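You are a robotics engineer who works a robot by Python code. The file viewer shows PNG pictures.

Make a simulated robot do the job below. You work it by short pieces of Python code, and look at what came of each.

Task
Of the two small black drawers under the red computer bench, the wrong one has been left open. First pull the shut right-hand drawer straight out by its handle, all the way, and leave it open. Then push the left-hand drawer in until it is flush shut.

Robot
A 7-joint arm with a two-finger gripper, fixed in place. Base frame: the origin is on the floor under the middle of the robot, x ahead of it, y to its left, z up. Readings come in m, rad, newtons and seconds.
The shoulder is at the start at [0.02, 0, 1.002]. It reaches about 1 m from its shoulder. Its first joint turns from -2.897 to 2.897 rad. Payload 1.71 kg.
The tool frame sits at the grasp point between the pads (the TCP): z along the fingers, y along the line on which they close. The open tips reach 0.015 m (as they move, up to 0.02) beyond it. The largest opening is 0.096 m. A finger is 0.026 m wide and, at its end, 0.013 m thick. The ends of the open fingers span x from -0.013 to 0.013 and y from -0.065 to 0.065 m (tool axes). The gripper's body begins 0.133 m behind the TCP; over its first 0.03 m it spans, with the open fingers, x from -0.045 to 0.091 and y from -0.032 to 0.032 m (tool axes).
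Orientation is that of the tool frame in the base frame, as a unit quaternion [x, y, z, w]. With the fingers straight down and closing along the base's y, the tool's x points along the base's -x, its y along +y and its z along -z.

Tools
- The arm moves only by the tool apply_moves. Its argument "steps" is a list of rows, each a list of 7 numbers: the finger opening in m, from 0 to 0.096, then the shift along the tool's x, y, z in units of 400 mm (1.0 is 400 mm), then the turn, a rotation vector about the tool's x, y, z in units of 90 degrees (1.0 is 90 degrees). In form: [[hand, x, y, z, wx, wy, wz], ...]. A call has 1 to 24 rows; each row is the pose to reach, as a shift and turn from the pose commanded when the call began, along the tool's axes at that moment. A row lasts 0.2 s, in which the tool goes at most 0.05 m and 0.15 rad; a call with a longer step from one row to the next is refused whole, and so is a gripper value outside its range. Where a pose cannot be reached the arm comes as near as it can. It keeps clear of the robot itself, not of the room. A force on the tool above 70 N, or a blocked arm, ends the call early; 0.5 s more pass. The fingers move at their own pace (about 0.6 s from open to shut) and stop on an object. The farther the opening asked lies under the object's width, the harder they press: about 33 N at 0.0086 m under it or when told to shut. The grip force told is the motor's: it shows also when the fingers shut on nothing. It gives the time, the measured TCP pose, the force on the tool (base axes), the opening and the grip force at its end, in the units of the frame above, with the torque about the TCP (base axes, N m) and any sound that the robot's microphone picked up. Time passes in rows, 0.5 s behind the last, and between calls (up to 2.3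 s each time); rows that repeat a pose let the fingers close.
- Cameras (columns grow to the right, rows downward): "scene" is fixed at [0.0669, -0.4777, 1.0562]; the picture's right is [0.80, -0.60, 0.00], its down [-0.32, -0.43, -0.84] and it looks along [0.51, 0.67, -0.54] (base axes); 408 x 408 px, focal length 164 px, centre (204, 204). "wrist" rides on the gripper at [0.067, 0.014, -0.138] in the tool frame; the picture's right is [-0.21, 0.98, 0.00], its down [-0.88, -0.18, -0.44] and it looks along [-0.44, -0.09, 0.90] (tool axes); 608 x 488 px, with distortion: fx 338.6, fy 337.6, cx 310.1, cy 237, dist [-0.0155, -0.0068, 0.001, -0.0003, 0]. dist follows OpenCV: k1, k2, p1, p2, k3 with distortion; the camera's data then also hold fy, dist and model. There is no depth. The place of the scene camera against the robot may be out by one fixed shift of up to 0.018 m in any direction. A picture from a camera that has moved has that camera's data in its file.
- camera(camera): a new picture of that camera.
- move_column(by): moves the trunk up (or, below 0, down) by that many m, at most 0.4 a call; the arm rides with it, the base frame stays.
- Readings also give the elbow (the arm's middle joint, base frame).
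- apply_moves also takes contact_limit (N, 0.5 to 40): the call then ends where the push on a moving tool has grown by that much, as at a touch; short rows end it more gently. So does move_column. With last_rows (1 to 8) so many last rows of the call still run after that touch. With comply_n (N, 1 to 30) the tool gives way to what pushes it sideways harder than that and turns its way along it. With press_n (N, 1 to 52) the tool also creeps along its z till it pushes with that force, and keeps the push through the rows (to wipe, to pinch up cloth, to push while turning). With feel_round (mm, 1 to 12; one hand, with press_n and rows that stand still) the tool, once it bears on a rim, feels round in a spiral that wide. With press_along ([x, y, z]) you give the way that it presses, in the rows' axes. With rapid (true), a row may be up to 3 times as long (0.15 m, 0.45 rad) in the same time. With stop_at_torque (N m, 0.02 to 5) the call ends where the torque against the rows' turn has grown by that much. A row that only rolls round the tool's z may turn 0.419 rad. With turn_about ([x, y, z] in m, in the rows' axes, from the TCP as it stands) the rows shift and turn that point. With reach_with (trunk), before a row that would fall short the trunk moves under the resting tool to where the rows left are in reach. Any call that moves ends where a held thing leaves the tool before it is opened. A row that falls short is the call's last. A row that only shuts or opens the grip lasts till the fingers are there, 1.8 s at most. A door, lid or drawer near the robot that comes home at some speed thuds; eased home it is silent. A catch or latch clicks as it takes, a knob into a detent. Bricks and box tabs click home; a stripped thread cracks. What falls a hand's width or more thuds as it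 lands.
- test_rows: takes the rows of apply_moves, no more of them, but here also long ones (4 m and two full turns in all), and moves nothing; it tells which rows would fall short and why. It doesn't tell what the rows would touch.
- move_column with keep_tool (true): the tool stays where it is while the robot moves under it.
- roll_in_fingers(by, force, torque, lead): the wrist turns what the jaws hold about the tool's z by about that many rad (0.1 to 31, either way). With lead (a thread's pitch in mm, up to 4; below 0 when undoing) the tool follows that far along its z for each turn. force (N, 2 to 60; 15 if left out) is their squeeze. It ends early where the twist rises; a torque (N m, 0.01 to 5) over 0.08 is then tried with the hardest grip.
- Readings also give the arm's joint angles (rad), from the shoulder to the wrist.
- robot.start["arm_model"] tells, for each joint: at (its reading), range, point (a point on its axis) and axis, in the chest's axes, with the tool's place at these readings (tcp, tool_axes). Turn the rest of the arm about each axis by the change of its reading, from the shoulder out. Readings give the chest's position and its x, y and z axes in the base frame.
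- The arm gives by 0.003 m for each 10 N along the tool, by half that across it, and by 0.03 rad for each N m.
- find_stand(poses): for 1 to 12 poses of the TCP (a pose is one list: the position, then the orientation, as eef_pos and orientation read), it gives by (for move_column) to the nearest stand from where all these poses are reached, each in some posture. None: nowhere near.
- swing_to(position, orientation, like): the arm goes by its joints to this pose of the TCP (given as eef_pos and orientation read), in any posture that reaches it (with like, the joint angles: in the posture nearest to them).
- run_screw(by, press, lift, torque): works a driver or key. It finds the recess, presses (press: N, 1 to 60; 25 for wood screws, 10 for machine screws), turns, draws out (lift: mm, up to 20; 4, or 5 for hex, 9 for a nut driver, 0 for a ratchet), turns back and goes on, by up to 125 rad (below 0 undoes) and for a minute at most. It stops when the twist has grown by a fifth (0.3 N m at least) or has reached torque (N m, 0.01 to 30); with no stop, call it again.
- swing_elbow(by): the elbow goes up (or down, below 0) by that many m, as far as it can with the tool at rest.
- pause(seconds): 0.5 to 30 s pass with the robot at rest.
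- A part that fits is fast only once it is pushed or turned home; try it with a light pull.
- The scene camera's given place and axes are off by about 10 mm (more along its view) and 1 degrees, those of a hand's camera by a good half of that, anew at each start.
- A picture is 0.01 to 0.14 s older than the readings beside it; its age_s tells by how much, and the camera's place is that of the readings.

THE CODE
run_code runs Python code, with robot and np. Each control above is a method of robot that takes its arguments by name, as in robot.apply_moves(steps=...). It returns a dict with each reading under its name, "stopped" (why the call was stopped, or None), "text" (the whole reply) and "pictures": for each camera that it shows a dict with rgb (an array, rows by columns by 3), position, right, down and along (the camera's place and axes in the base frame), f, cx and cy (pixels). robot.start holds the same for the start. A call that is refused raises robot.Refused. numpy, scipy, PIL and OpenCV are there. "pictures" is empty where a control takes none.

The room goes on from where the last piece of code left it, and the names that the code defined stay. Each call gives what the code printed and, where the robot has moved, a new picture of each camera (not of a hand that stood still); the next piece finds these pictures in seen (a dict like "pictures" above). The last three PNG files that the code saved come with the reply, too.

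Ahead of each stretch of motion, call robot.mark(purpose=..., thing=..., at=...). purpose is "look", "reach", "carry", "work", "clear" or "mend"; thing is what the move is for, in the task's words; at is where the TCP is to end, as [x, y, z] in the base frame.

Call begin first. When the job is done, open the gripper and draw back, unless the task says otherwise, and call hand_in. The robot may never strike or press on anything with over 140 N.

Request:
begin()

```text
The code runs in /workdir/runs/start0.
t: 0.0
eef_pos: [0.4305, -0.3154, 0.7873]
orientation: [0.0, 1.0, -0.001, 0.0]
wrist_force: [0.5, -0.3, -0.2]
moment: [-0.01, -0.03, -0.01]
finger_gap: 0.0959
grasp_force: 0.0
joint angles: [0.691, 0.648, 0.021, 1.862, -0.007, 0.62, -0.668]
elbow: [0.229, -0.1734, 1.3017]
trunk travel left (down, up): [-0.081, 0.304]
chest position: [0.0158, 0.0007, 1.001]
chest axes: [[0.9999, -0.0001, -0.0166], [0.0001, 1.0, 0.0], [0.0166, 0.0, 0.9999]]
at 0 s; pictures: scene, wrist
```

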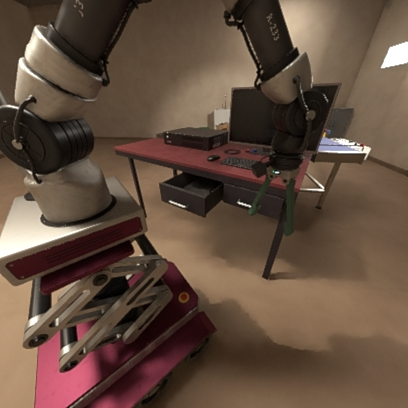

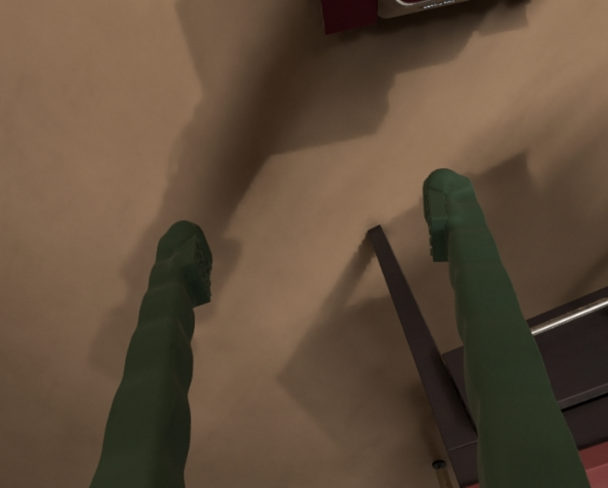

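```python
from PIL import Image
s=robot.start
print(s.keys())
for k,v in s.items():
    if k not in('pictures','text'): print(k,v)
for n,p in s['pictures'].items():
    print(n,{k:v for k,v in p.items() if k!='rgb'})
im=Image.fromarray(s['pictures']['scene']['rgb'])
im.crop((100,100,340,300)).resize((1440,1200),Image.LANCZOS).save('a.png')
Image.fromarray(s['pictures']['wrist']['rgb']).resize((1216,976),Image.LANCZOS).save('b.png')
```

```text
dict_keys(['stopped', 'text', 't', 'eef_pos', 'orientation', 'wrist_force', 'moment', 'finger_gap', 'grasp_force', 'joint angles', 'elbow', 'trunk travel left (down, up)', 'chest position', 'chest axes', 'pictures', 'arm_model'])
stopped None
t 0.0
eef_pos [0.4305, -0.3154, 0.7873]
orientation [0.0, 1.0, -0.001, 0.0]
wrist_force [0.5, -0.3, -0.2]
moment [-0.01, -0.03, -0.01]
finger_gap 0.0959
grasp_force 0.0
joint angles [0.691, 0.648, 0.021, 1.862, -0.007, 0.62, -0.668]
elbow [0.229, -0.1734, 1.3017]
trunk travel left (down, up) [-0.081, 0.304]
chest position [0.0158, 0.0007, 1.001]
chest axes [[0.9999, -0.0001, -0.0166], [0.0001, 1.0, 0.0], [0.0166, 0.0, 0.9999]]
arm_model {'at': [0.69063, 0.64699, 0.02042, 1.86157, -0.00768, 0.62029, -0.66829], 'range': [[-2.86234, 2.86234], [-1.46608, 2.05949], [-2.56563, 2.56563], [0.03491, 2.56563], [-2.86234, 2.86234], [-2.00713, 2.00713], [-3.00197, 3.00197]], 'point': [[0.0062, 0.0, -0.1689], [0.0034, 0.0, 0.0005], [0.0579, -0.0464, 0.0978], [0.2096, -0.1735, 0.3019], [0.2854, -0.2322, 0.2389], [0.3959, -0.3152, 0.0557], [0.3981, -0.3153, -0.0142]], 'axis': [[0.0166, 0.0, -0.9999], [0.6369, 0.7709, 0.0106], [0.4514, -0.384, 0.8055], [0.624, 0.7811, 0.0226], [0.4816, -0.3617, -0.7983], [0.6192, 0.785, 0.018], [0.0315, -0.0019, -0.9995]], 'slides': [False, False, False, False, False, False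, False], 'tcp': [0.404, -0.3157, -0.2011], 'tool_axes': [[-0.9995, -0.0001, -0.0315], [0.0, 1.0, -0.0019], [0.0315, -0.0019, -0.9995]]}
scene {'position': array([ 0.0669, -0.4777,  1.0562]), 'right': array([ 0.797, -0.604,  0.   ]), 'down': array([-0.3232, -0.4265, -0.8448]), 'along': array([ 0.5102,  0.6733, -0.5351]), 'f': 163.6, 'cx': 204.0, 'cy': 204.0, 'age_s': 0.057}
wrist {'position': array([ 0.3637, -0.3   ,  0.9234]), 'right': array([ 0.2061,  0.9785, -0.0029]), 'down': array([ 0.8773, -0.1835,  0.4436]), 'along': array([ 0.4335, -0.094 , -0.8963]), 'f': 338.6, 'cx': 310.1, 'cy': 237.0, 'fy': 337.6, 'dist': array([-0.0155, -0.0068,  0.001 , -0.0003,  0.    ]), 'model': 'radial', 'age_s': 0.025}
at 0 s; pictures: a.png, b.png
```

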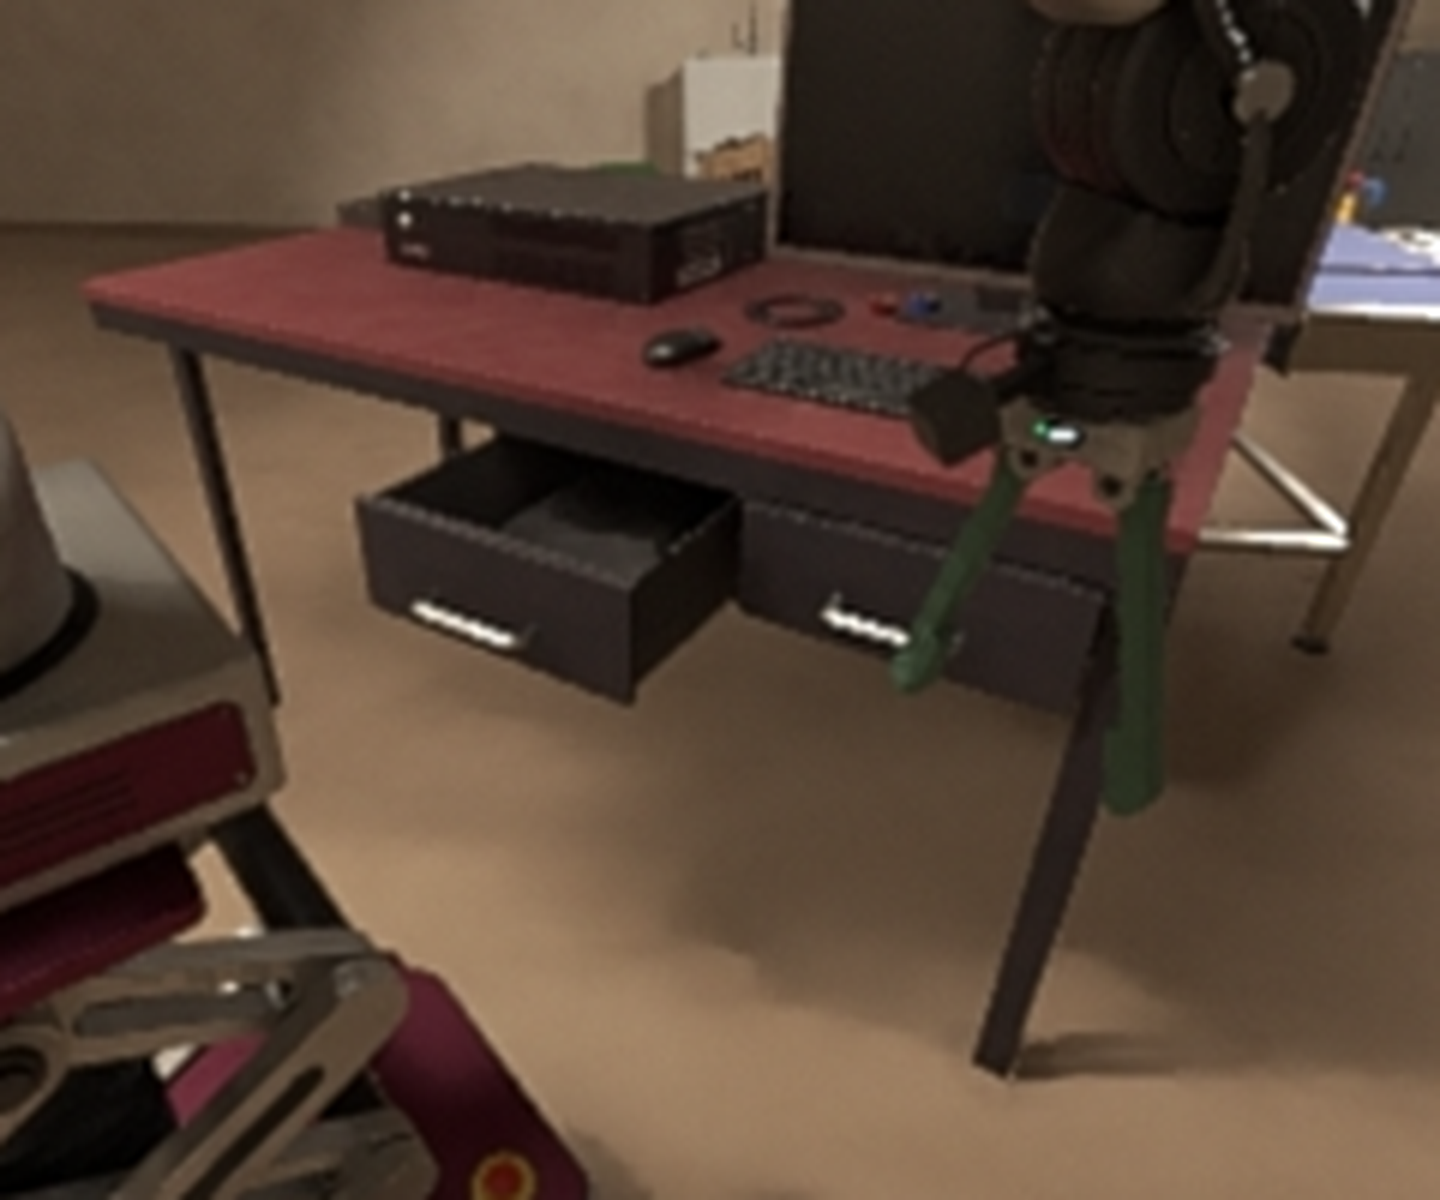

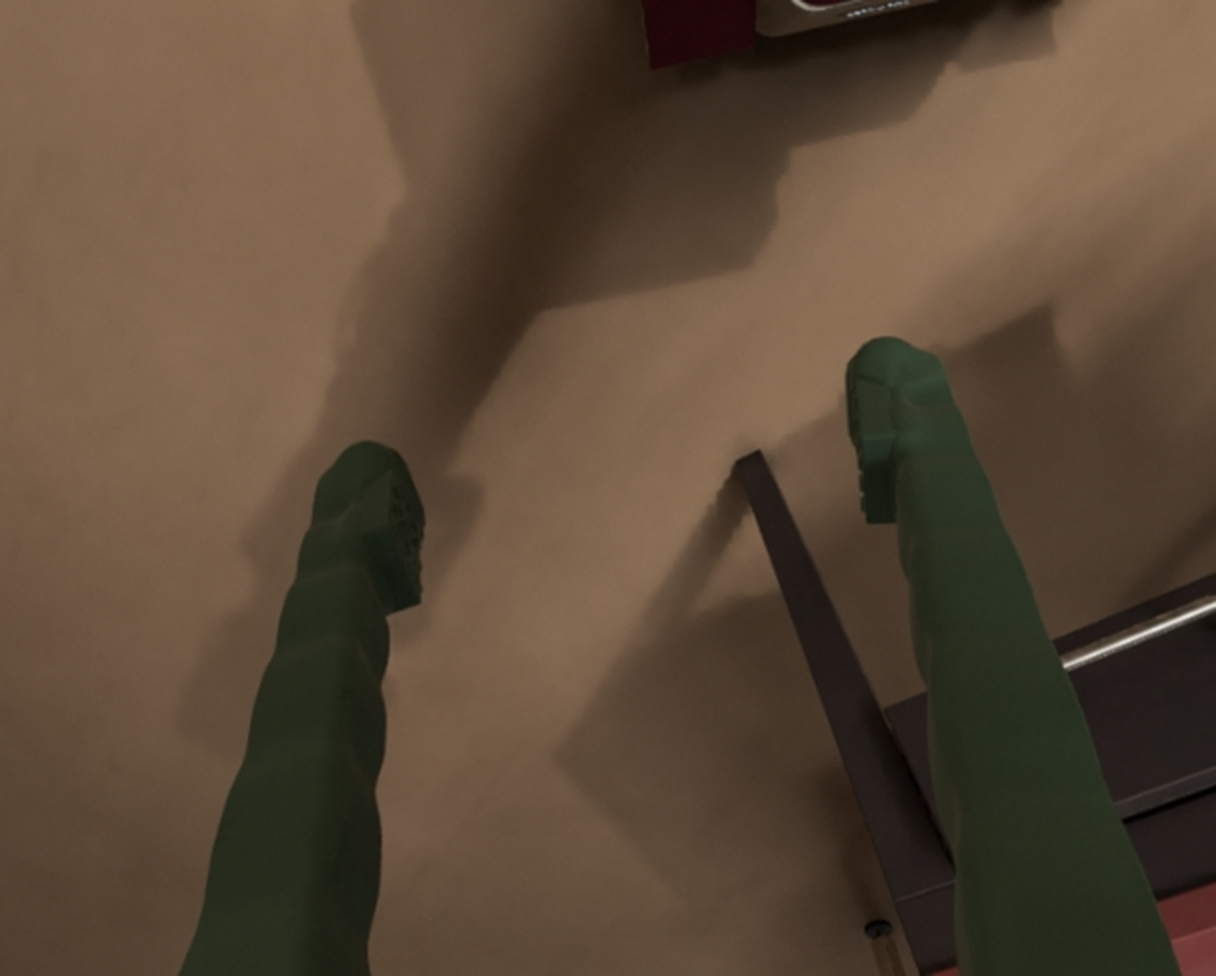

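```python
import cv2
from scipy.spatial.transform import Rotation as R, Slerp
def ray(p,u,v):
    if 'dist' in p:
        K=np.array([[p['f'],0,p['cx']],[0,p['fy'],p['cy']],[0,0,1]])
        x,y=cv2.undistortPoints(np.array([[[u,v]]],float),K,np.array(p['dist']))[0,0]
    else:
        x,y=(u-p['cx'])/p['f'],(v-p['cy'])/p['f']
    d=np.array(p['along'])+x*np.array(p['right'])+y*np.array(p['down'])
    return np.array(p['position']),d/np.linalg.norm(d)
def proj(p,X):
    d=np.array(X)-p['position']; c=np.array([d@p['right'],d@p['down'],d@p['along']])
    if 'dist' in p:
        K=np.array([[p['f'],0,p['cx']],[0,p['fy'],p['cy']],[0,0,1]])
        return cv2.projectPoints(c[None],np.zeros(3),np.zeros(3),K,np.array(p['dist']))[0][0,0]
    return np.array([p['cx']+p['f']*c[0]/c[2],p['cy']+p['f']*c[1]/c[2]])
def hit(p,u,v,ax,val):
    o,d=ray(p,u,v); return o+d*(val-o[ax])/d[ax]
def tri(rs):
    A=np.zeros((3,3));b=np.zeros(3)
    for o,d in rs:
        M=np.eye(3)-np.outer(d,d);A+=M;b+=M@o
    X=np.linalg.solve(A,b)
    return X,[np.linalg.norm(np.cross(X-o,d)) for o,d in rs]
np.set_printoptions(precision=4,suppress=True)
S0=s['pictures']['scene'];W0=s['pictures']['wrist']
c=lambda x,y:(100+x/6,100+y/6)
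print('foot',hit(S0,*c(1005,1077),2,0),hit(S0,*c(975,1062),2,0),hit(W0,735/2,462/2,2,0),hit(W0,760/2,450/2,2,0))
print('left foot?',hit(S0,*c(275,705),2,0))
for z in (.68,.7,.72,.74,.76):
    print(z,hit(S0,*c(82,288),2,z),hit(S0,*c(1197,535),2,z),hit(W0,1216/2,928/2,2,z),hit(W0,1168/2,945/2,2,z))
# multiple frames for averaging
fr=[robot.camera(camera='scene')['pictures']['scene']['rgb'].astype(float) for i in range(8)]
avg=np.mean(fr,0)
g=(255*(avg/255)**0.6).clip(0,255).astype(np.uint8)
Image.fromarray(g).crop((150,155,310,235)).resize((1600,800),Image.BICUBIC).save('a.png')
g=(255*(W0['rgb']/255)**0.6).clip(0,255).astype(np.uint8)
Image.fromarray(g).crop((408,258,608,488)).resize((1000,1150),Image.BICUBIC).save('b.png')
```

```text
foot [ 0.8324 -0.2013  0.    ] [ 0.8208 -0.1685  0.    ] [ 0.8259 -0.2232 -0.    ] [ 0.8138 -0.1839  0.    ]
left foot? [0.4165 1.0117 0.    ]
0.68 [0.3434 1.2858 0.68  ] [ 0.8913 -0.1828  0.68  ] [ 0.8689 -0.0254  0.68  ] [ 0.8804 -0.0533  0.68  ]
0.7 [0.3287 1.192  0.7   ] [ 0.8475 -0.1985  0.7   ] [ 0.8274 -0.0479  0.7   ] [ 0.8379 -0.0735  0.7   ]
0.72 [0.314  1.0983 0.72  ] [ 0.8036 -0.2142  0.72  ] [ 0.7859 -0.0705  0.72  ] [ 0.7954 -0.0938  0.72  ]
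0.74 [0.2993 1.0045 0.74  ] [ 0.7598 -0.2299  0.74  ] [ 0.7444 -0.0931  0.74  ] [ 0.753  -0.1141  0.74  ]
0.76 [0.2846 0.9108 0.76  ] [ 0.716  -0.2455  0.76  ] [ 0.7029 -0.1156  0.76  ] [ 0.7105 -0.1344  0.76  ]
at 0 s; pictures: a.png, b.png
```

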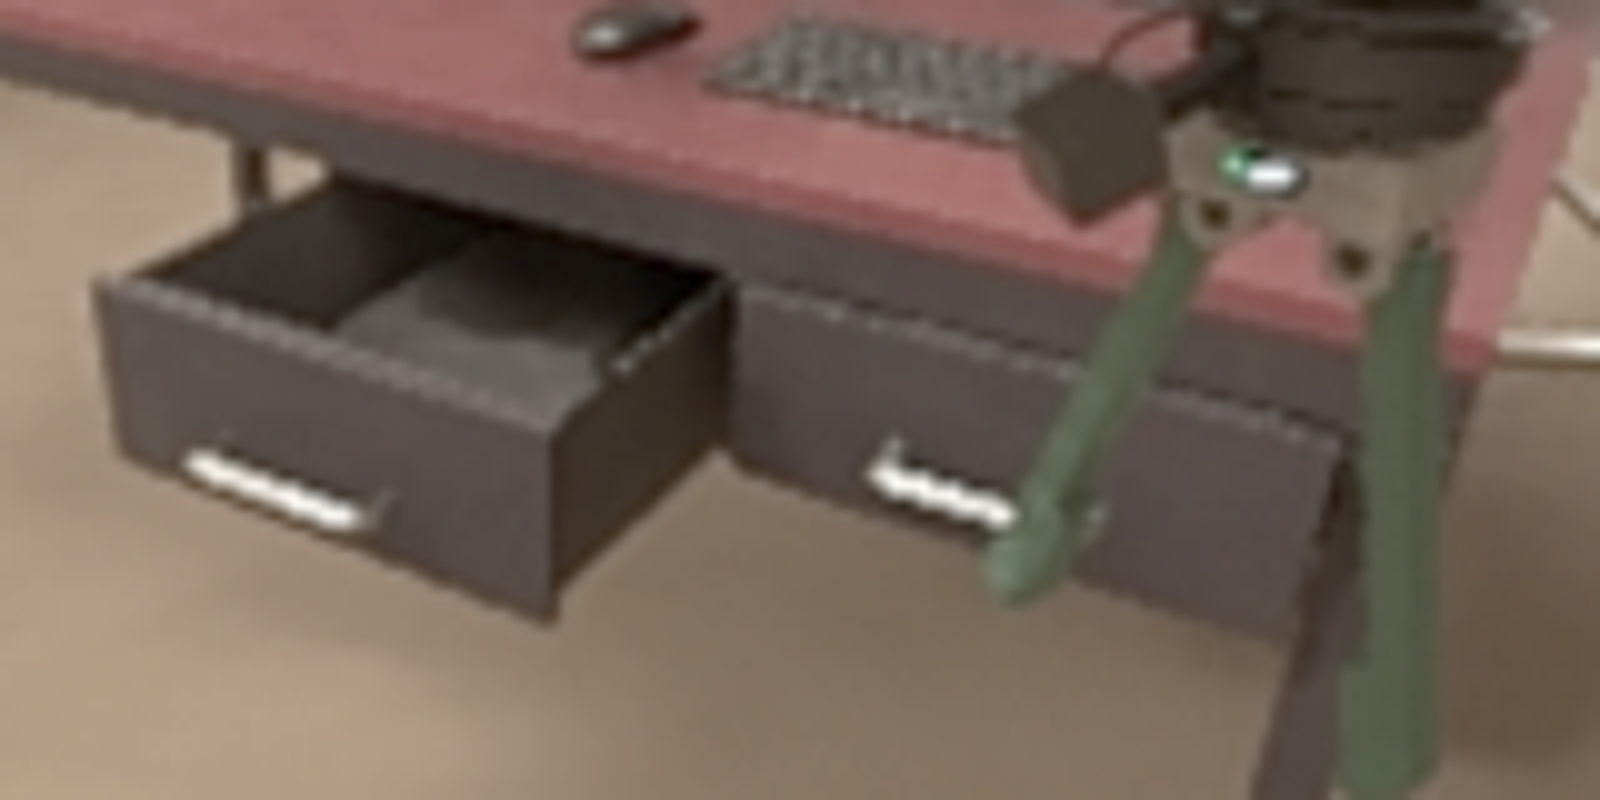

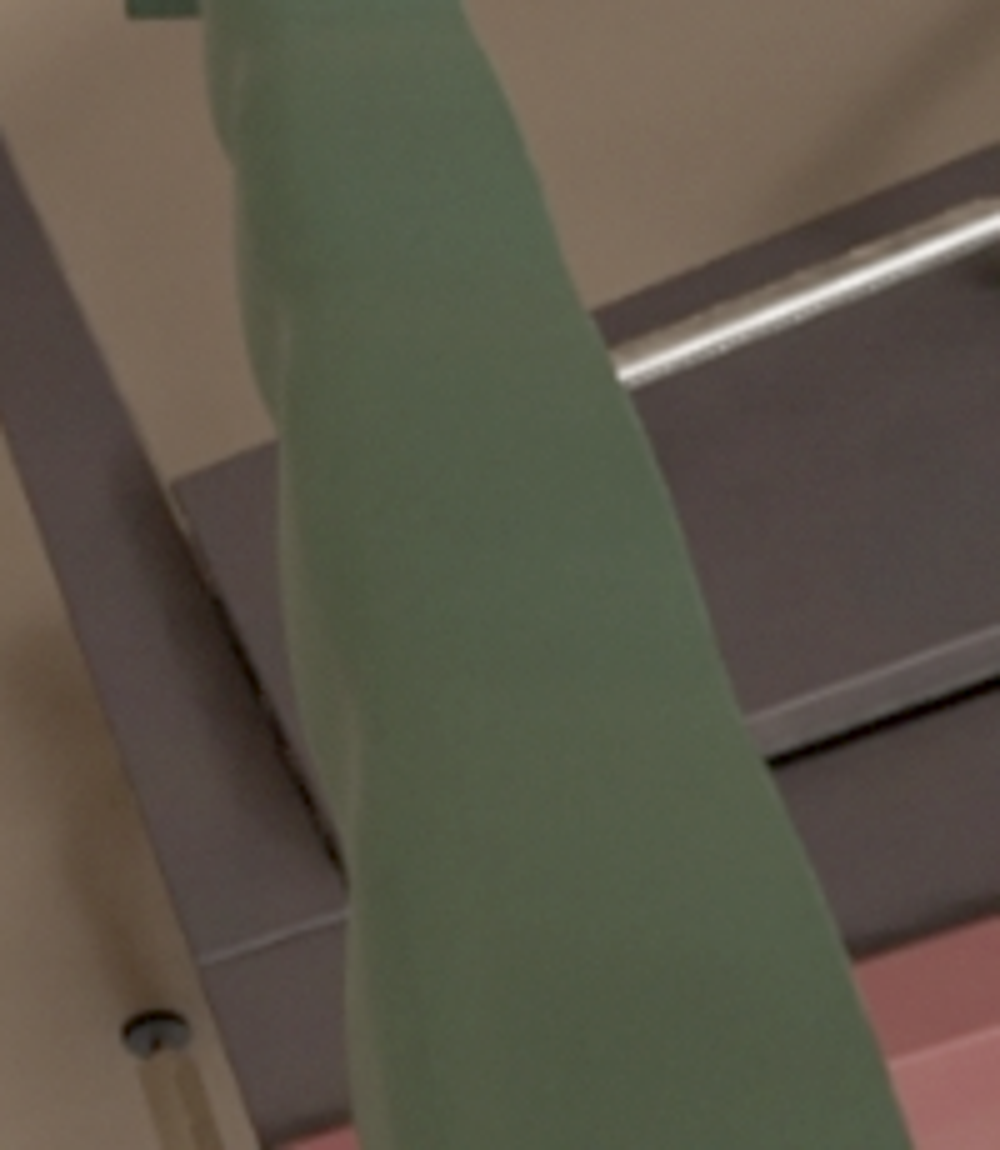

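```python
c2=lambda x,y:(150+x/10-.0,155+y/10-.0)
w2=lambda x,y:(408+x/5-.5,258+y/5-.5)
def linedir(p,a,b):
    n=np.cross(ray(p,*a)[1],ray(p,*b)[1]); d=np.cross(n,[0,0,1]); d/=np.linalg.norm(d)
    if d[1]<0:d=-d
    return np.degrees(np.arctan2(-d[0],d[1]))
print(linedir(W0,w2(172,482),w2(1000,142)),linedir(W0,w2(200,962),w2(1000,690)),linedir(W0,w2(270,1148),w2(1000,915)),linedir(S0,c(82,288),c(1197,535)))
th=np.radians(20.5);n=np.array([np.cos(th),np.sin(th),0]);t=np.array([-np.sin(th),np.cos(th),0])
def hp(p,uv,val):
    o,d=ray(p,*uv);X=o+d*(val-o@n)/(d@n);return X
B=lambda X:np.array([X@n,X@t,X[2]])
print(B(hit(W0,735/2,462/2,2,0)),B(hit(W0,760/2,450/2,2,0)),B(hit(S0,*c(1005,1077),2,0)))
for val in (.66,.68,.70):
    print(val)
    for nm,p,uv in [('R tl',S0,c2(735,290)),('R bl',S0,c2(735,465)),('R tr',S0,c2(1335,445)),('R br',S0,c2(1275,645)),('R br w',W0,w2(172,482)),('R top w',W0,w2(1000,625))]:
        print('  ',nm,B(hp(p,uv,val)))
for val in (.62,.64,.66):
    print(val)
    for nm,p,uv in [('h l',S0,c2(870,468)),('h r',S0,c2(1085,545)),('h w',W0,w2(1000,215)),('h w',W0,w2(620,370))]:
        print('  ',nm,B(hp(p,uv,val)),hp(p,uv,val))
for val in (.46,.48,.50,.52):
    print(val)
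    for nm,p,uv in [('L tl',S0,c2(92,285)),('L bl',S0,c2(120,455)),('L tr',S0,c2(552,430)),('L br',S0,c2(550,628))]:
        print('  ',nm,B(hp(p,uv,val)))
```

```text
18.94747613962826 18.3712419622882 18.719928738724157 20.458792813750776
[ 0.6954 -0.4983 -0.    ] [ 0.6978 -0.4573  0.    ] [ 0.7092 -0.4801  0.    ]
0.66
   R tl [ 0.66   -0.1162  0.6597]
   R bl [ 0.66   -0.1242  0.5471]
   R tr [ 0.66   -0.4326  0.6593]
   R br [ 0.66   -0.4329  0.54  ]
   R br w [ 0.66   -0.4466  0.5504]
   R top w [ 0.66   -0.2983  0.6718]
0.68
   R tl [ 0.68   -0.1069  0.6493]
   R bl [ 0.68   -0.1151  0.5338]
   R tr [ 0.68   -0.4316  0.6489]
   R br [ 0.68   -0.4319  0.5265]
   R br w [ 0.68   -0.4484  0.5329]
   R top w [ 0.68   -0.2931  0.66  ]
0.7
   R tl [ 0.7    -0.0976  0.6389]
   R bl [ 0.7    -0.106   0.5205]
   R tr [ 0.7    -0.4306  0.6385]
   R br [ 0.7    -0.4309  0.513 ]
   R br w [ 0.7    -0.4502  0.5153]
   R top w [ 0.7    -0.2879  0.6481]
0.62
   h l [ 0.62   -0.221   0.5977] [0.6581 0.0101 0.5977]
   h r [ 0.62   -0.3379  0.5904] [ 0.6991 -0.0994  0.5904]
   h w [ 0.62   -0.2448  0.6094] [ 0.6665 -0.0122  0.6094]
   h w [ 0.62   -0.3338  0.6075] [ 0.6976 -0.0955  0.6075]
0.64
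   h l [ 0.64   -0.2141  0.585 ] [0.6744 0.0236 0.585 ]
   h r [ 0.64   -0.3342  0.5776] [ 0.7165 -0.0889  0.5776]
   h w [ 0.64   -0.2363  0.593 ] [0.6822 0.0028 0.593 ]
   h w [ 0.64   -0.3299  0.591 ] [ 0.715  -0.0849  0.591 ]
0.66
   h l [ 0.66   -0.2072  0.5724] [0.6908 0.0371 0.5724]
   h r [ 0.66   -0.3305  0.5647] [ 0.734  -0.0785  0.5647]
   h w [ 0.66   -0.2278  0.5767] [0.698  0.0178 0.5767]
   h w [ 0.66   -0.326   0.5746] [ 0.7324 -0.0742  0.5746]
0.46
   L tl [0.46   0.1801 0.6677]
   L bl [0.46   0.1795 0.558 ]
   L tr [ 0.46   -0.12    0.6685]
   L br [ 0.46   -0.1193  0.5518]
0.48
   L tl [0.48   0.2031 0.6539]
   L bl [0.48   0.2025 0.5404]
   L tr [ 0.48   -0.1075  0.6548]
   L br [ 0.48   -0.1069  0.534 ]
0.5
   L tl [0.5    0.2262 0.6402]
   L bl [0.5    0.2256 0.5227]
   L tr [ 0.5    -0.0951  0.641 ]
   L br [ 0.5    -0.0944  0.5161]
0.52
   L tl [0.52   0.2493 0.6264]
   L bl [0.52   0.2486 0.5051]
   L tr [ 0.52   -0.0827  0.6273]
   L br [ 0.52   -0.0819  0.4982]
at 0 s; pictures: none, as the robot has not moved
```

```python
for z in (.76,.8,.83):
    print(z,hit(S0,143,213,2,z),hit(S0,115,178,2,z),hit(S0,0,258,2,z))
th=np.radians(19);n=np.array([np.cos(th),np.sin(th),0]);t=np.array([-np.sin(th),np.cos(th),0]);up=np.array([0,0,1.])
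def ori(pitch,sg=1,yaw=0):
    a=np.radians(pitch); z=n*np.cos(a)-up*np.sin(a); x=sg*t; y=np.cross(z,x)
    return R.from_rotvec([0,0,np.radians(yaw)])*R.from_matrix(np.c_[x,y,z])
cur=s
def rows(poses,base=None):
    p0,r0=base if base is not None else (np.array(cur['eef_pos']),R.from_quat(cur['orientation']))
    return [[float(g),*(r0.inv().apply(np.array(p)-p0)/0.4).tolist(),*((r0.inv()*r).as_rotvec()/(np.pi/2)).tolist()] for g,p,r in poses]
H=np.array([0.70,-0.043,0.593])
for sg in (1,-1):
  for pitch in (25,35,45,55):
    r=ori(pitch,sg); z=r.apply([0,0,1])
    ps=[(0.04,H-0.1*z,r),(0.04,H,r)]+[(0.0,H-d*n,r) for d in (.1,.2,.25,.3,.35,.4)]
    print(sg,pitch,robot.test_rows(steps=rows(ps))['text'])
```

```text
0.76 [ 0.1663 -0.032   0.76  ] [0.1615 0.3127 0.76  ] [-0.1479 -0.0098  0.76  ]
0.8 [ 0.1529 -0.0922  0.8   ] [0.1487 0.206  0.8   ] [-0.1189 -0.073   0.8   ]
0.83 [ 0.1428 -0.1374  0.83  ] [0.1391 0.1259 0.83  ] [-0.0971 -0.1204  0.83  ]
1 25 every row is in reach
1 35 every row is in reach
1 45 every row is in reach
1 55 every row is in reach
-1 25 every row is in reach
-1 35 every row is in reach
-1 45 every row is in reach
-1 55 every row is in reach
at 0 s; pictures: scene, wrist
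```

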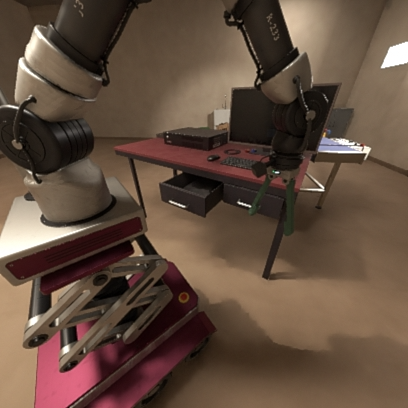

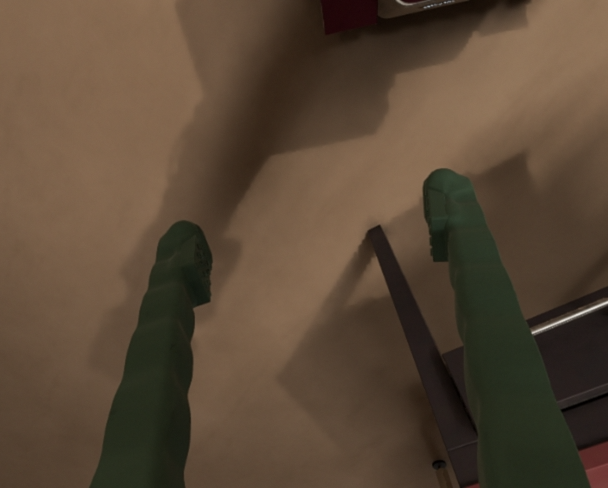

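```python
r=ori(35); z=r.apply([0,0,1])
print(B(H))
P=lambda a,b,c_: a*n+b*t+c_*up
ps=[(0.04,H-0.1*z,r),(0.04,H,r),(0,H-0.3*n,r),(0.04,H-0.3*n-0.06*z,r),(0,P(.38,.06,.64),r),(0,P(.68,.06,.63),r)]
print(robot.test_rows(steps=rows(ps))['text'])
def pose(): return np.array(cur['eef_pos']),R.from_quat(cur['orientation'])
def ease(u): return 0.5-0.5*np.cos(np.pi*u)
def line(p1,r1,g0,g1,vmax=0.04,wmax=0.13,N=None):
    p0,r0=pose()
    d=np.linalg.norm(p1-p0); a=(r0.inv()*r1).magnitude()
    if N is None: N=int(np.ceil(max(d/vmax,a/wmax,1)*np.pi/2))
    sl=Slerp([0,1],R.concatenate([r0,r1]))
    return [(g0+(g1-g0)*ease(i/N),p0+(p1-p0)*ease(i/N),sl(ease(i/N))) for i in range(1,N+1)]
pre=H-0.10*z
ps=line(pre,r,0.096,0.04)
print(len(ps))
robot.mark(purpose='reach',thing='handle of the right-hand drawer',at=pre.tolist())
cur=robot.apply_moves(steps=rows(ps)); print(cur['text'])
```

```text
[ 0.6479 -0.2686  0.593 ]
would fall short: row 5, 6 (row 5: the arm would meet the robot's body; short by 0.268 m and 0.0 rad; another posture of the arm reaches the last pose; with reach_with the robot looks for a place from which the rows are in reach)
19
t: 4.5
eef_pos: [0.6223, -0.0711, 0.6497]
orientation: [0.515, 0.723, 0.375, 0.267]
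wrist_force: [0.5, -0.1, 0.4]
moment: [0.03, 0.01, -0.01]
finger_gap: 0.0422
grasp_force: 0.0
joint angles: [1.255, 1.773, 1.159, 2.028, 0.328, -0.585, -0.48]
elbow: [0.1766, -0.362, 0.9037]
joints allow a turn about the tool's z of: [4.014, -6.109]
trunk travel left (down, up): [-0.081, 0.304]
chest position: [0.017, 0.0005, 1.0025]
chest axes: [[0.9999, -0.0001, -0.0166], [0.0001, 1.0, 0.0], [0.0166, 0.0, 0.9999]]
at 4 s; pictures: scene, wrist
```

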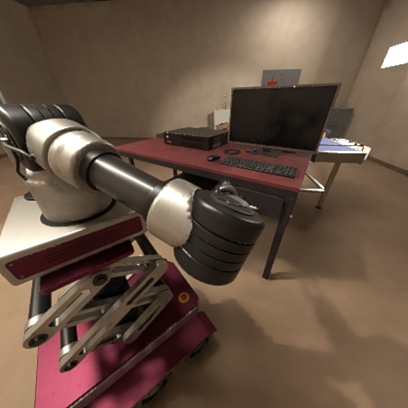

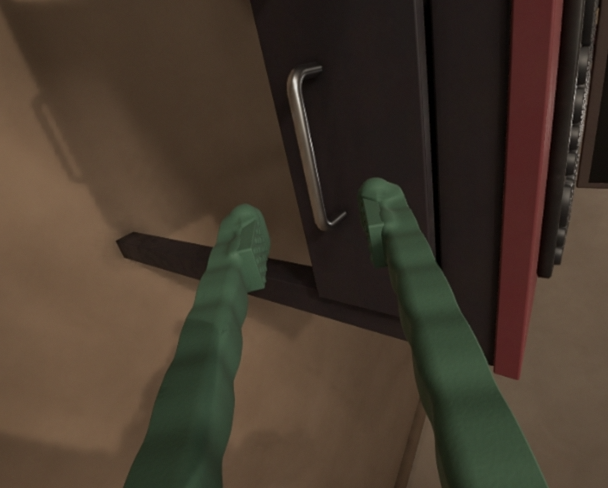

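```python
W1=seen['wrist'];S1=seen['scene']
print({k:v for k,v in W1.items() if k!='rgb'})
def crop(p,box,k,name,gam=0.6):
    g=(255*(p['rgb']/255)**gam).clip(0,255).astype(np.uint8)
    Image.fromarray(g).crop(box).resize(((box[2]-box[0])*k,(box[3]-box[1])*k),Image.BICUBIC).save(name)
    return lambda x,y:(box[0]+x/k-.5,box[1]+y/k-.5)
k1=crop(W1,(240,0,560,400),4,'a.png')
k2=crop(W1,(100,210,180,290),8,'b.png')
k3=crop(W0,(340,200,420,280),8,'c.png')
```

```text
{'position': array([ 0.5025, -0.0402,  0.7397]), 'right': array([ 0.6009, -0.011 ,  0.7992]), 'down': array([-0.155 , -0.9825,  0.1032]), 'along': array([ 0.7841, -0.1859, -0.5921]), 'f': 338.6, 'cx': 310.1, 'cy': 237.0, 'fy': 337.6, 'dist': array([-0.0155, -0.0068,  0.001 , -0.0003,  0.    ]), 'model': 'radial', 'age_s': 0.031}
at 4 s; pictures: a.png, b.png, c.png
```

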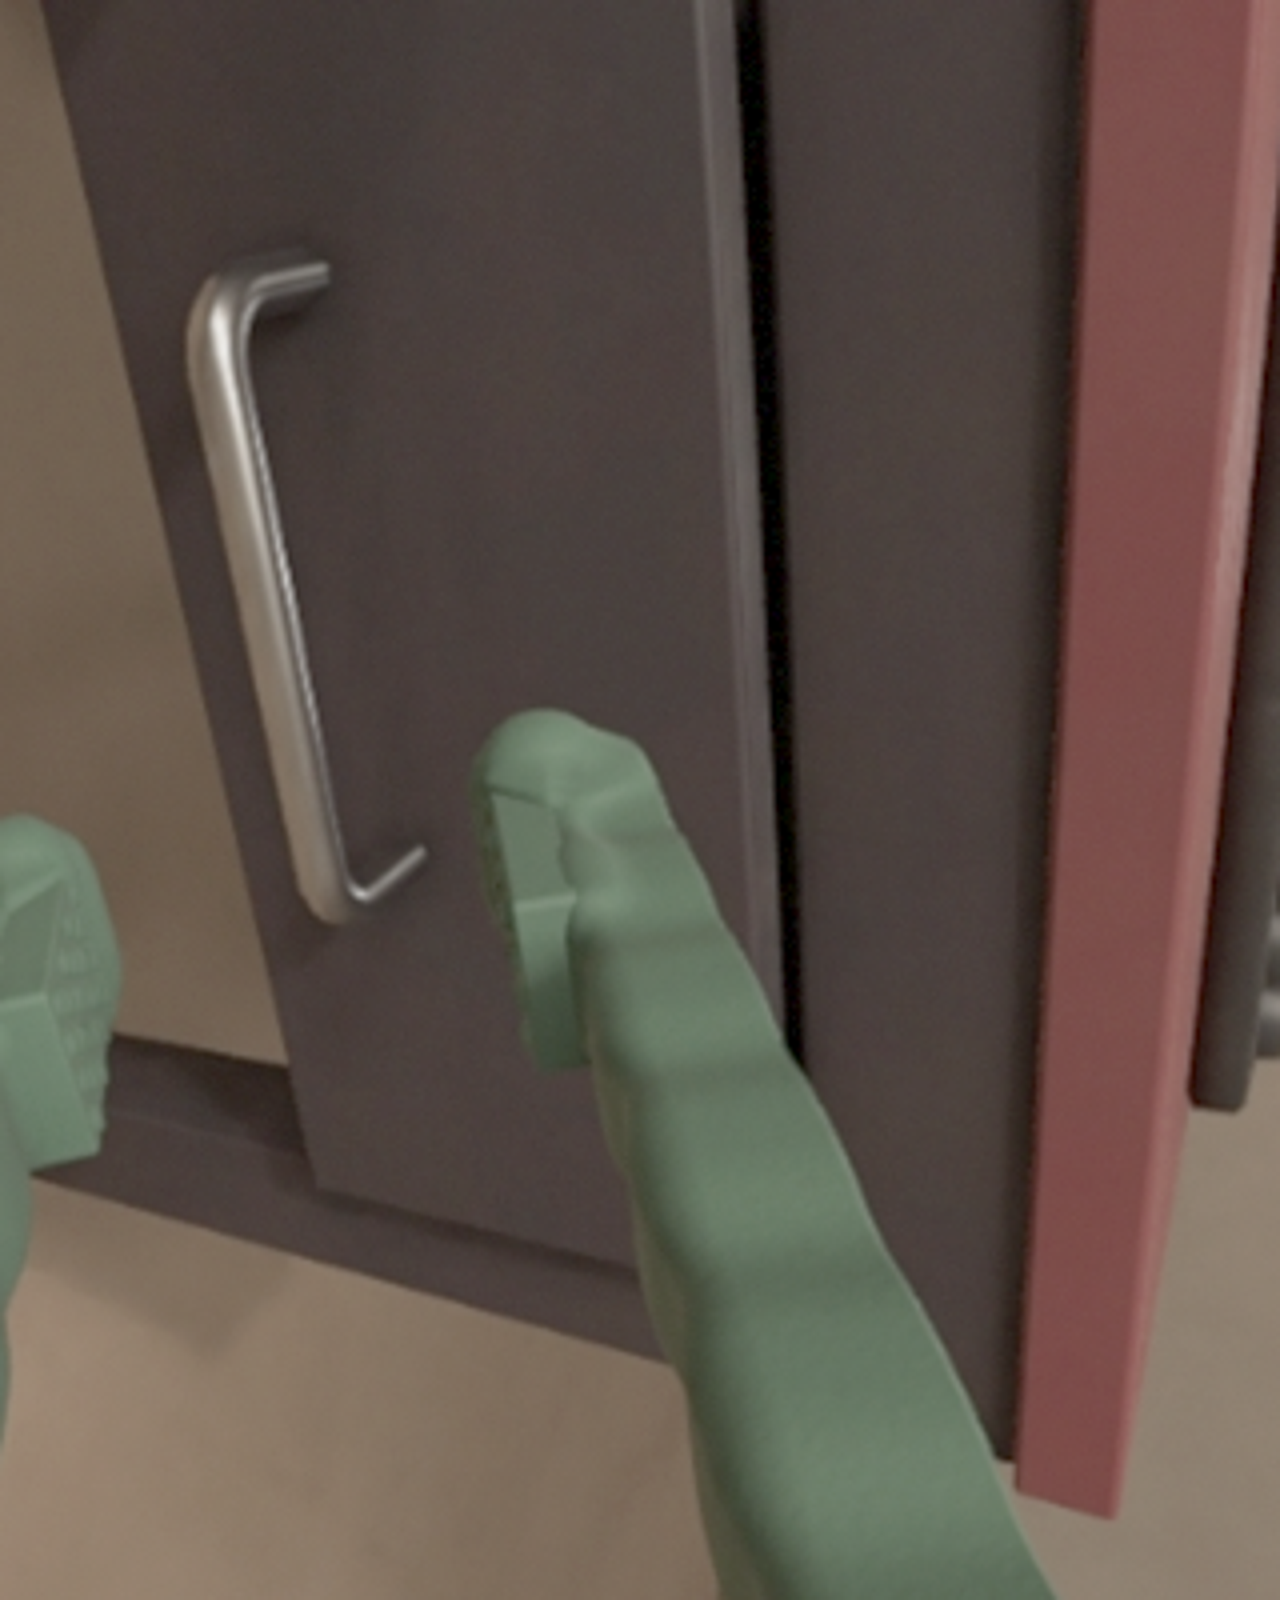

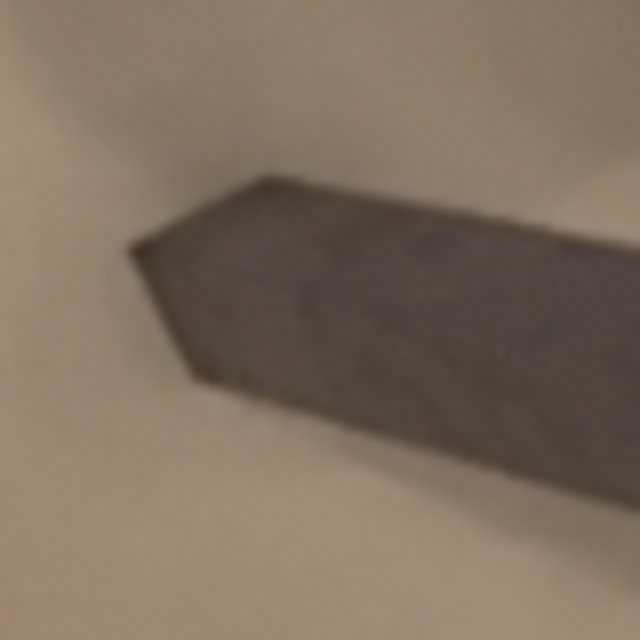

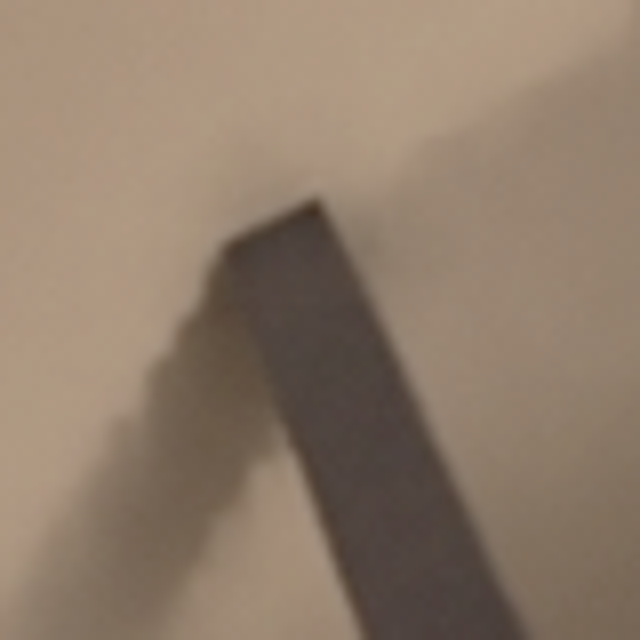

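```python
print('dirs',linedir(W1,k1(42,0),k1(316,1185)),linedir(W1,k1(765,0),k1(803,1060)),linedir(W1,k1(1090,0),k1(1017,1490)),linedir(W1,k1(1248,0),k1(1113,1518)))
X,e=tri([ray(W0,*w2(172,482)),ray(W1,*k1(316,1186))]);print('corner',B(X),e)
for a,b in [(k3(318,198),k2(128,250)),(k3(225,245),k2(195,380))]:
    Y,e=tri([ray(W0,*a),ray(W1,*b)]);print('foot',B(Y),e,B(hit(W0,*a,2,0)),B(hit(W1,*b,2,0)))
Y,e=tri([ray(S0,*c(1197,535)),ray(W1,*k1(1115,1518))]);print('table corner',B(Y),e)
nf=B(X)[0]
for nm,uv in [('post L',k1(312,280)),('post R',k1(412,858)),('top',k1(695,0)),('top',k1(750,900)),('bot',k1(42,0))]:
    print(nm,B(hp(W1,uv,nf)))
print('top w0',B(hp(W0,w2(1000,625),nf)))
for val in (.64,.65,.66,.67):
    print(val,B(hp(W1,k1(222,380),val)),B(hp(W1,k1(316,850),val)),B(hp(W0,w2(1000,215),val)),B(hp(W0,w2(620,370),val)))
```

```text
dirs 18.154569447094005 16.36389136141145 15.47244695160131 13.359296725688948
corner [ 0.7009 -0.4311  0.5243] [np.float64(0.0002871790164014374), np.float64(0.00028717901640149473)]
foot [ 0.7218 -0.44   -0.036 ] [np.float64(0.0023846957797362925), np.float64(0.0023846957797363888)] [ 0.7062 -0.4397 -0.    ] [ 0.7076 -0.4275  0.    ]
foot [ 0.72   -0.48   -0.0321] [np.float64(0.0018268044895644047), np.float64(0.0018268044895643652)] [ 0.7058 -0.4783  0.    ] [ 0.7076 -0.4674  0.    ]
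table corner [ 0.6937 -0.4631  0.7221] [np.float64(0.0035376668161109606), np.float64(0.0035376668161107416)]
post L [ 0.7009 -0.2009  0.5783]
post R [ 0.7009 -0.3234  0.5769]
top [ 0.7009 -0.175   0.6555]
top [ 0.7009 -0.3271  0.6543]
bot [ 0.7009 -0.1409  0.5278]
top w0 [ 0.7009 -0.2713  0.652 ]
0.64 [ 0.64   -0.2119  0.5996] [ 0.64   -0.2921  0.5982] [ 0.64   -0.2222  0.598 ] [ 0.64   -0.3149  0.598 ]
0.65 [ 0.65   -0.2125  0.5918] [ 0.65   -0.2972  0.5903] [ 0.65   -0.2176  0.5897] [ 0.65   -0.3127  0.5897]
0.66 [ 0.66   -0.2131  0.5839] [ 0.66   -0.3023  0.5823] [ 0.66   -0.2131  0.5814] [ 0.66   -0.3104  0.5815]
0.67 [ 0.67   -0.2137  0.576 ] [ 0.67   -0.3074  0.5744] [ 0.67   -0.2085  0.5732] [ 0.67   -0.3082  0.5732]
at 4 s; pictures: none, as the robot has not moved
```

```python
from scipy.optimize import least_squares
views={'S0':(S0,None),'W0':(W0,s),'W1':(W1,cur)}
def corr(p,dr,dp):
    M=np.c_[p['right'],p['down'],p['along']]; M2=M@R.from_rotvec(dr).as_matrix()
    q=dict(p);q['right'],q['down'],q['along']=M2.T;q['position']=p['position']+M@dp;return q
init=dict(th=19,nf=.69,zb=.53,zt=.655,tr=-.43,nl=.705,tl0=-.47,tl1=-.435,nh=.655,zh=.585,tp0=-.32,tp1=-.2,nt=.69,z0=.70,z1=.72,tt=-.47,za=.66,zero=0.,nL=.49,tLr=-.09,tLl=.22,tRl=-.1)
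# observations: view, uv, (n,t,z) keys (None = free along this axis), sigma
obs=[('W0',w2(172,482),('nf','tr','zb'),.5),('W1',k1(316,1186),('nf','tr','zb'),.5),
('W0',w2(1000,142),('nf',None,'zb'),.5),('W1',k1(42,0),('nf',None,'zb'),.5),
('W0',w2(1000,625),('nf',None,'zt'),.5),('W0',w2(748,722),('nf',None,'zt'),.5),('W1',k1(697,0),('nf',None,'zt'),.7),('W1',k1(750,900),('nf',None,'zt'),.7),
('W0',k3(318,198),('nl','tl1','zero'),.5),('W0',k3(225,245),('nl','tl0','zero'),.5),('W1',k2(128,250),('nl','tl1','zero'),.5),('W1',k2(195,380),('nl','tl0','zero'),.5),
('W1',k1(670,1365),('nl','tl0',None),.5),('W0',w2(200,962),('nl','tl0',None),.7),('W1',k1(636,1272),('nf','tr',None),.7),
('W0',w2(270,1148),('nt',None,'z0'),.5),('W0',w2(1000,915),('nt',None,'z0'),.5),('W0',w2(1000,1028),('nt',None,'z1'),.7),
('W1',k1(1090,0),('nt',None,'z0'),.5),('W1',k1(1017,1490),('nt','tt','z0'),.5),('W1',k1(1248,0),('nt',None,'z1'),.7),('W1',k1(1113,1518),('nt','tt','z1'),.7),
('W1',k1(222,380),('nh',None,'zh'),.7),('W1',k1(316,850),('nh',None,'zh'),.7),('W0',w2(1000,217),('nh',None,'zh'),.7),('W0',w2(620,370),('nh',None,'zh'),.7),
('W1',k1(308,280),('nf','tp1','zh'),1.5),('W1',k1(408,860),('nf','tp0','zh'),1.5),
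('S0',c(1197,535),('nt','tt','z1'),1),('S0',c(82,288),('nt',None,'z1'),1),('S0',c(1005,1077),('nl','tl0','zero'),1),('S0',c(975,1062),('nl','tl1','zero'),1),
('S0',c2(735,290),('nf','tRl','zt'),1),('S0',c2(735,465),('nf','tRl','zb'),1),('S0',c2(1335,445),('nf','tr','zt'),1),
('S0',c2(92,285),('nL','tLl','zt'),1),('S0',c2(120,455),('nL','tLl','zb'),1),('S0',c2(552,430),('nL','tLr','zt'),1),('S0',c2(550,628),('nL','tLr','zb'),1),
]
def solve():
    keys=list(init)
    def res(x):
        m=dict(zip(keys,x[12:]));m['zero']=0
        a=np.radians(m['th']);A=np.array([[np.cos(a),np.sin(a),0],[-np.sin(a),np.cos(a),0],[0,0,1]])
        cams={k:corr(v[0],*( (x[6:9],x[9:12]) if k[0]=='S' else (x[:3],x[3:6]))) for k,v in views.items()}
        out=[*(x[:3]/0.008),*(x[3:6]/0.004),*(x[6:9]/0.015),*(x[9:12]/0.012),x[12+keys.index('zero')]]
        for v,uv,ks,sg in obs:
            p=cams[v];o,d=ray(p,*uv);X=np.array([m[k] if k else 0 for k in ks])@A
            if None in ks:
                nn=np.cross(X-o,A[ks.index(None)]);out.append(d@nn/np.linalg.norm(nn)*p['f']/sg)
            else: out+=list((proj(p,X)-uv)/sg)
        return np.array(out)
    so=least_squares(res,np.r_[np.zeros(12),list(init.values())],loss='soft_l1',x_scale='jac')
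    sd=np.sqrt(np.diag(np.linalg.pinv(so.jac.T@so.jac)))
    print(so.x[:12],sd[:12]);print({k:(round(v,4),round(e,4)) for k,v,e in zip(keys,so.x[12:].tolist(),sd[12:].tolist())});print(np.round(so.fun,1))
    return so.x[:12],dict(zip(keys,so.x[12:]))
cx,m=solve()
p0,r0=pose()
for W in (W1,corr(W1,cx[:3],cx[3:6])):
    print([proj(W,p0+r0.apply(v)) for v in ([0,.0211,0],[0,-.0211,0],[0,.025,.018],[0,-.025,.018])])
```

```text
code8:36: RuntimeWarning: invalid value encountered in sqrt
  sd=np.sqrt(np.diag(np.linalg.pinv(so.jac.T@so.jac)))
[-0.0024  0.0078 -0.0031 -0.001   0.0001  0.0014 -0.0006  0.0036  0.0124
 -0.0003 -0.0092 -0.0248] [0.0027 0.0019 0.0024 0.0014 0.0022 0.004  0.0092 0.0097 0.0084 0.0096
 0.0105 0.0151]
{'th': (18.6937, 0.2663), 'nf': (0.6985, 0.0031), 'zb': (0.5308, 0.0028), 'zt': (0.6566, 0.0027), 'tr': (-0.4237, 0.0038), 'nl': (0.7145, 0.0031), 'tl0': (-0.4694, 0.0036), 'tl1': (-0.4301, 0.004), 'nh': (0.6663, 0.0032), 'zh': (0.5799, 0.0029), 'tp0': (-0.319, 0.0041), 'tp1': (-0.1985, 0.0043), 'nt': (0.7097, 0.0032), 'z0': (0.7067, 0.0027), 'z1': (0.7255, 0.0027), 'tt': (-0.472, 0.0047), 'za': (-40.9468, nan), 'zero': (-0.0, 1.0), 'nL': (0.4972, 0.0101), 'tLr': (-0.0859, 0.0082), 'tLl': (0.2465, 0.0143), 'tRl': (-0.0887, 0.0098)}
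[-0.3  1.  -0.4 -0.2  0.   0.3 -0.   0.2  0.8 -0.  -0.8 -2.1 -0.  -0.2
 -0.9  0.4  0.5 -0.5  0.2 -0.6  0.9  0.  -0.1  0.6  0.   0.2  0.2  0.1
  0.4 -0.5 -0.1  0.2 -0.6  1.2 -0.3 -0.2  0.4  0.2  0.  -0.  -0.5 -0.4
  0.1  0.4 -0.3 -0.1 -0.1 -0.1  0.   0.1 -0.  -0.3 -0.6 -0.5  0.2  0.6
 -0.3  0.3  0.5 -0.2 -0.6  0.3  0.4 -0.1 -0.1 -0.5  0.1  0.3 -0.2  0.1
  0.2  0. ]
[array([357.2574, 233.8781]), array([265.8552, 250.9623]), array([360.553 , 216.6348]), array([262.6121, 235.38  ])]
[array([357.2256, 232.8994]), array([264.8886, 249.8696]), array([360.3485, 215.5693]), array([261.485 , 234.1499])]
at 4 s; pictures: none, as the robot has not moved
```

```python
th=np.radians(m['th']);n=np.array([np.cos(th),np.sin(th),0]);t=np.array([-np.sin(th),np.cos(th),0])
H=P(m['nh'],(m['tp0']+m['tp1'])/2,m['zh']);print(H)
r=ori(35); z=r.apply([0,0,1])
tx=robot.test_rows(steps=rows([(0.03,H-.03*z,r),(0.03,H,r)]+[(0,H-d*n,r) for d in np.arange(.04,.41,.04)]))['text'];print(tx)
if 'every row' in tx:
    ps=line(H-0.03*z,r,0.04,0.03,N=5)
    robot.mark(purpose='reach',thing='handle of the right-hand drawer',at=H.tolist())
    cur=robot.apply_moves(steps=rows(ps)); print(cur['text'])
    W2=cur['pictures']['wrist']
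    k4=crop(W2,(200,0,520,400),4,'a.png')
```

```text
[ 0.7141 -0.0315  0.5799]
every row is in reach
t: 6.5
eef_pos: [0.6904, -0.0381, 0.5983]
orientation: [0.517, 0.719, 0.377, 0.27]
wrist_force: [0.6, -0.1, -0.6]
moment: [0.0, -0.01, 0.0]
finger_gap: 0.0301
grasp_force: 0.0
joint angles: [1.065, 1.88, 1.183, 1.766, 0.276, -0.534, -0.456]
elbow: [0.2362, -0.3129, 0.8674]
joints allow a turn about the tool's z of: [3.84, -6.109]
trunk travel left (down, up): [-0.081, 0.304]
chest position: [0.017, 0.0005, 1.0025]
chest axes: [[0.9999, -0.0001, -0.0166], [0.0001, 1.0, 0.0], [0.0166, 0.0, 0.9999]]
Traceback (most recent call last):
  File "code9", line 10, in <module>
    W2=cur['pictures']['wrist']
       ~~~~~~~~~~~~~~~^^^^^^^^^
KeyError: 'wrist'
at 6 s; pictures: scene, wrist
```

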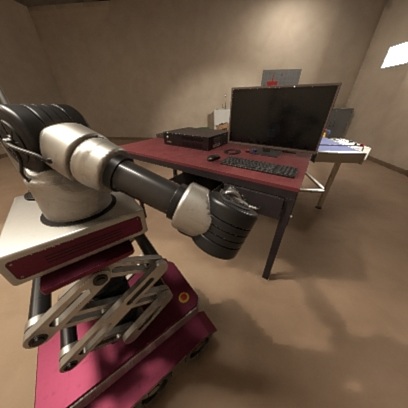

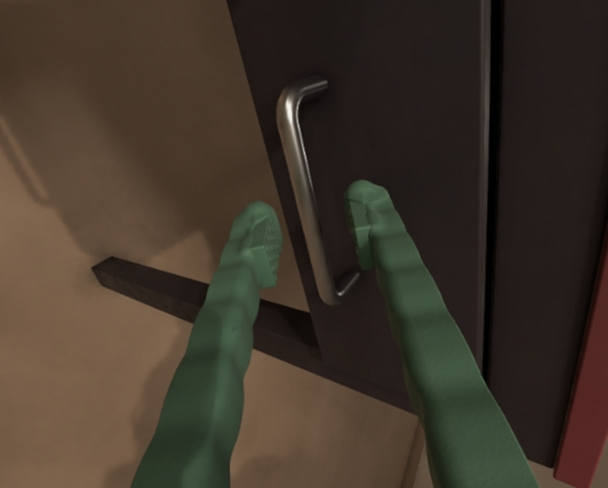

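```python
W2=seen['wrist'];cur2=cur
k4=crop(W2,(200,0,520,400),4,'a.png')
Wc=corr(W2,cx[:3],cx[3:6])
for nm,X in [('postL',P(m['nf'],m['tp1'],m['zh'])),('postR',P(m['nf'],m['tp0'],m['zh'])),('mid',H),('corner',P(m['nf'],m['tr'],m['zb']))]:
    u=proj(Wc,X);print(nm,(u+.5-[200,0])*4)
```

```text
postL [476.4021 341.0751]
postR [ 611.7011 1102.8445]
mid [432.5323 862.4771]
corner [ 486.3725 1449.9733]
at 6 s; pictures: a.png
```

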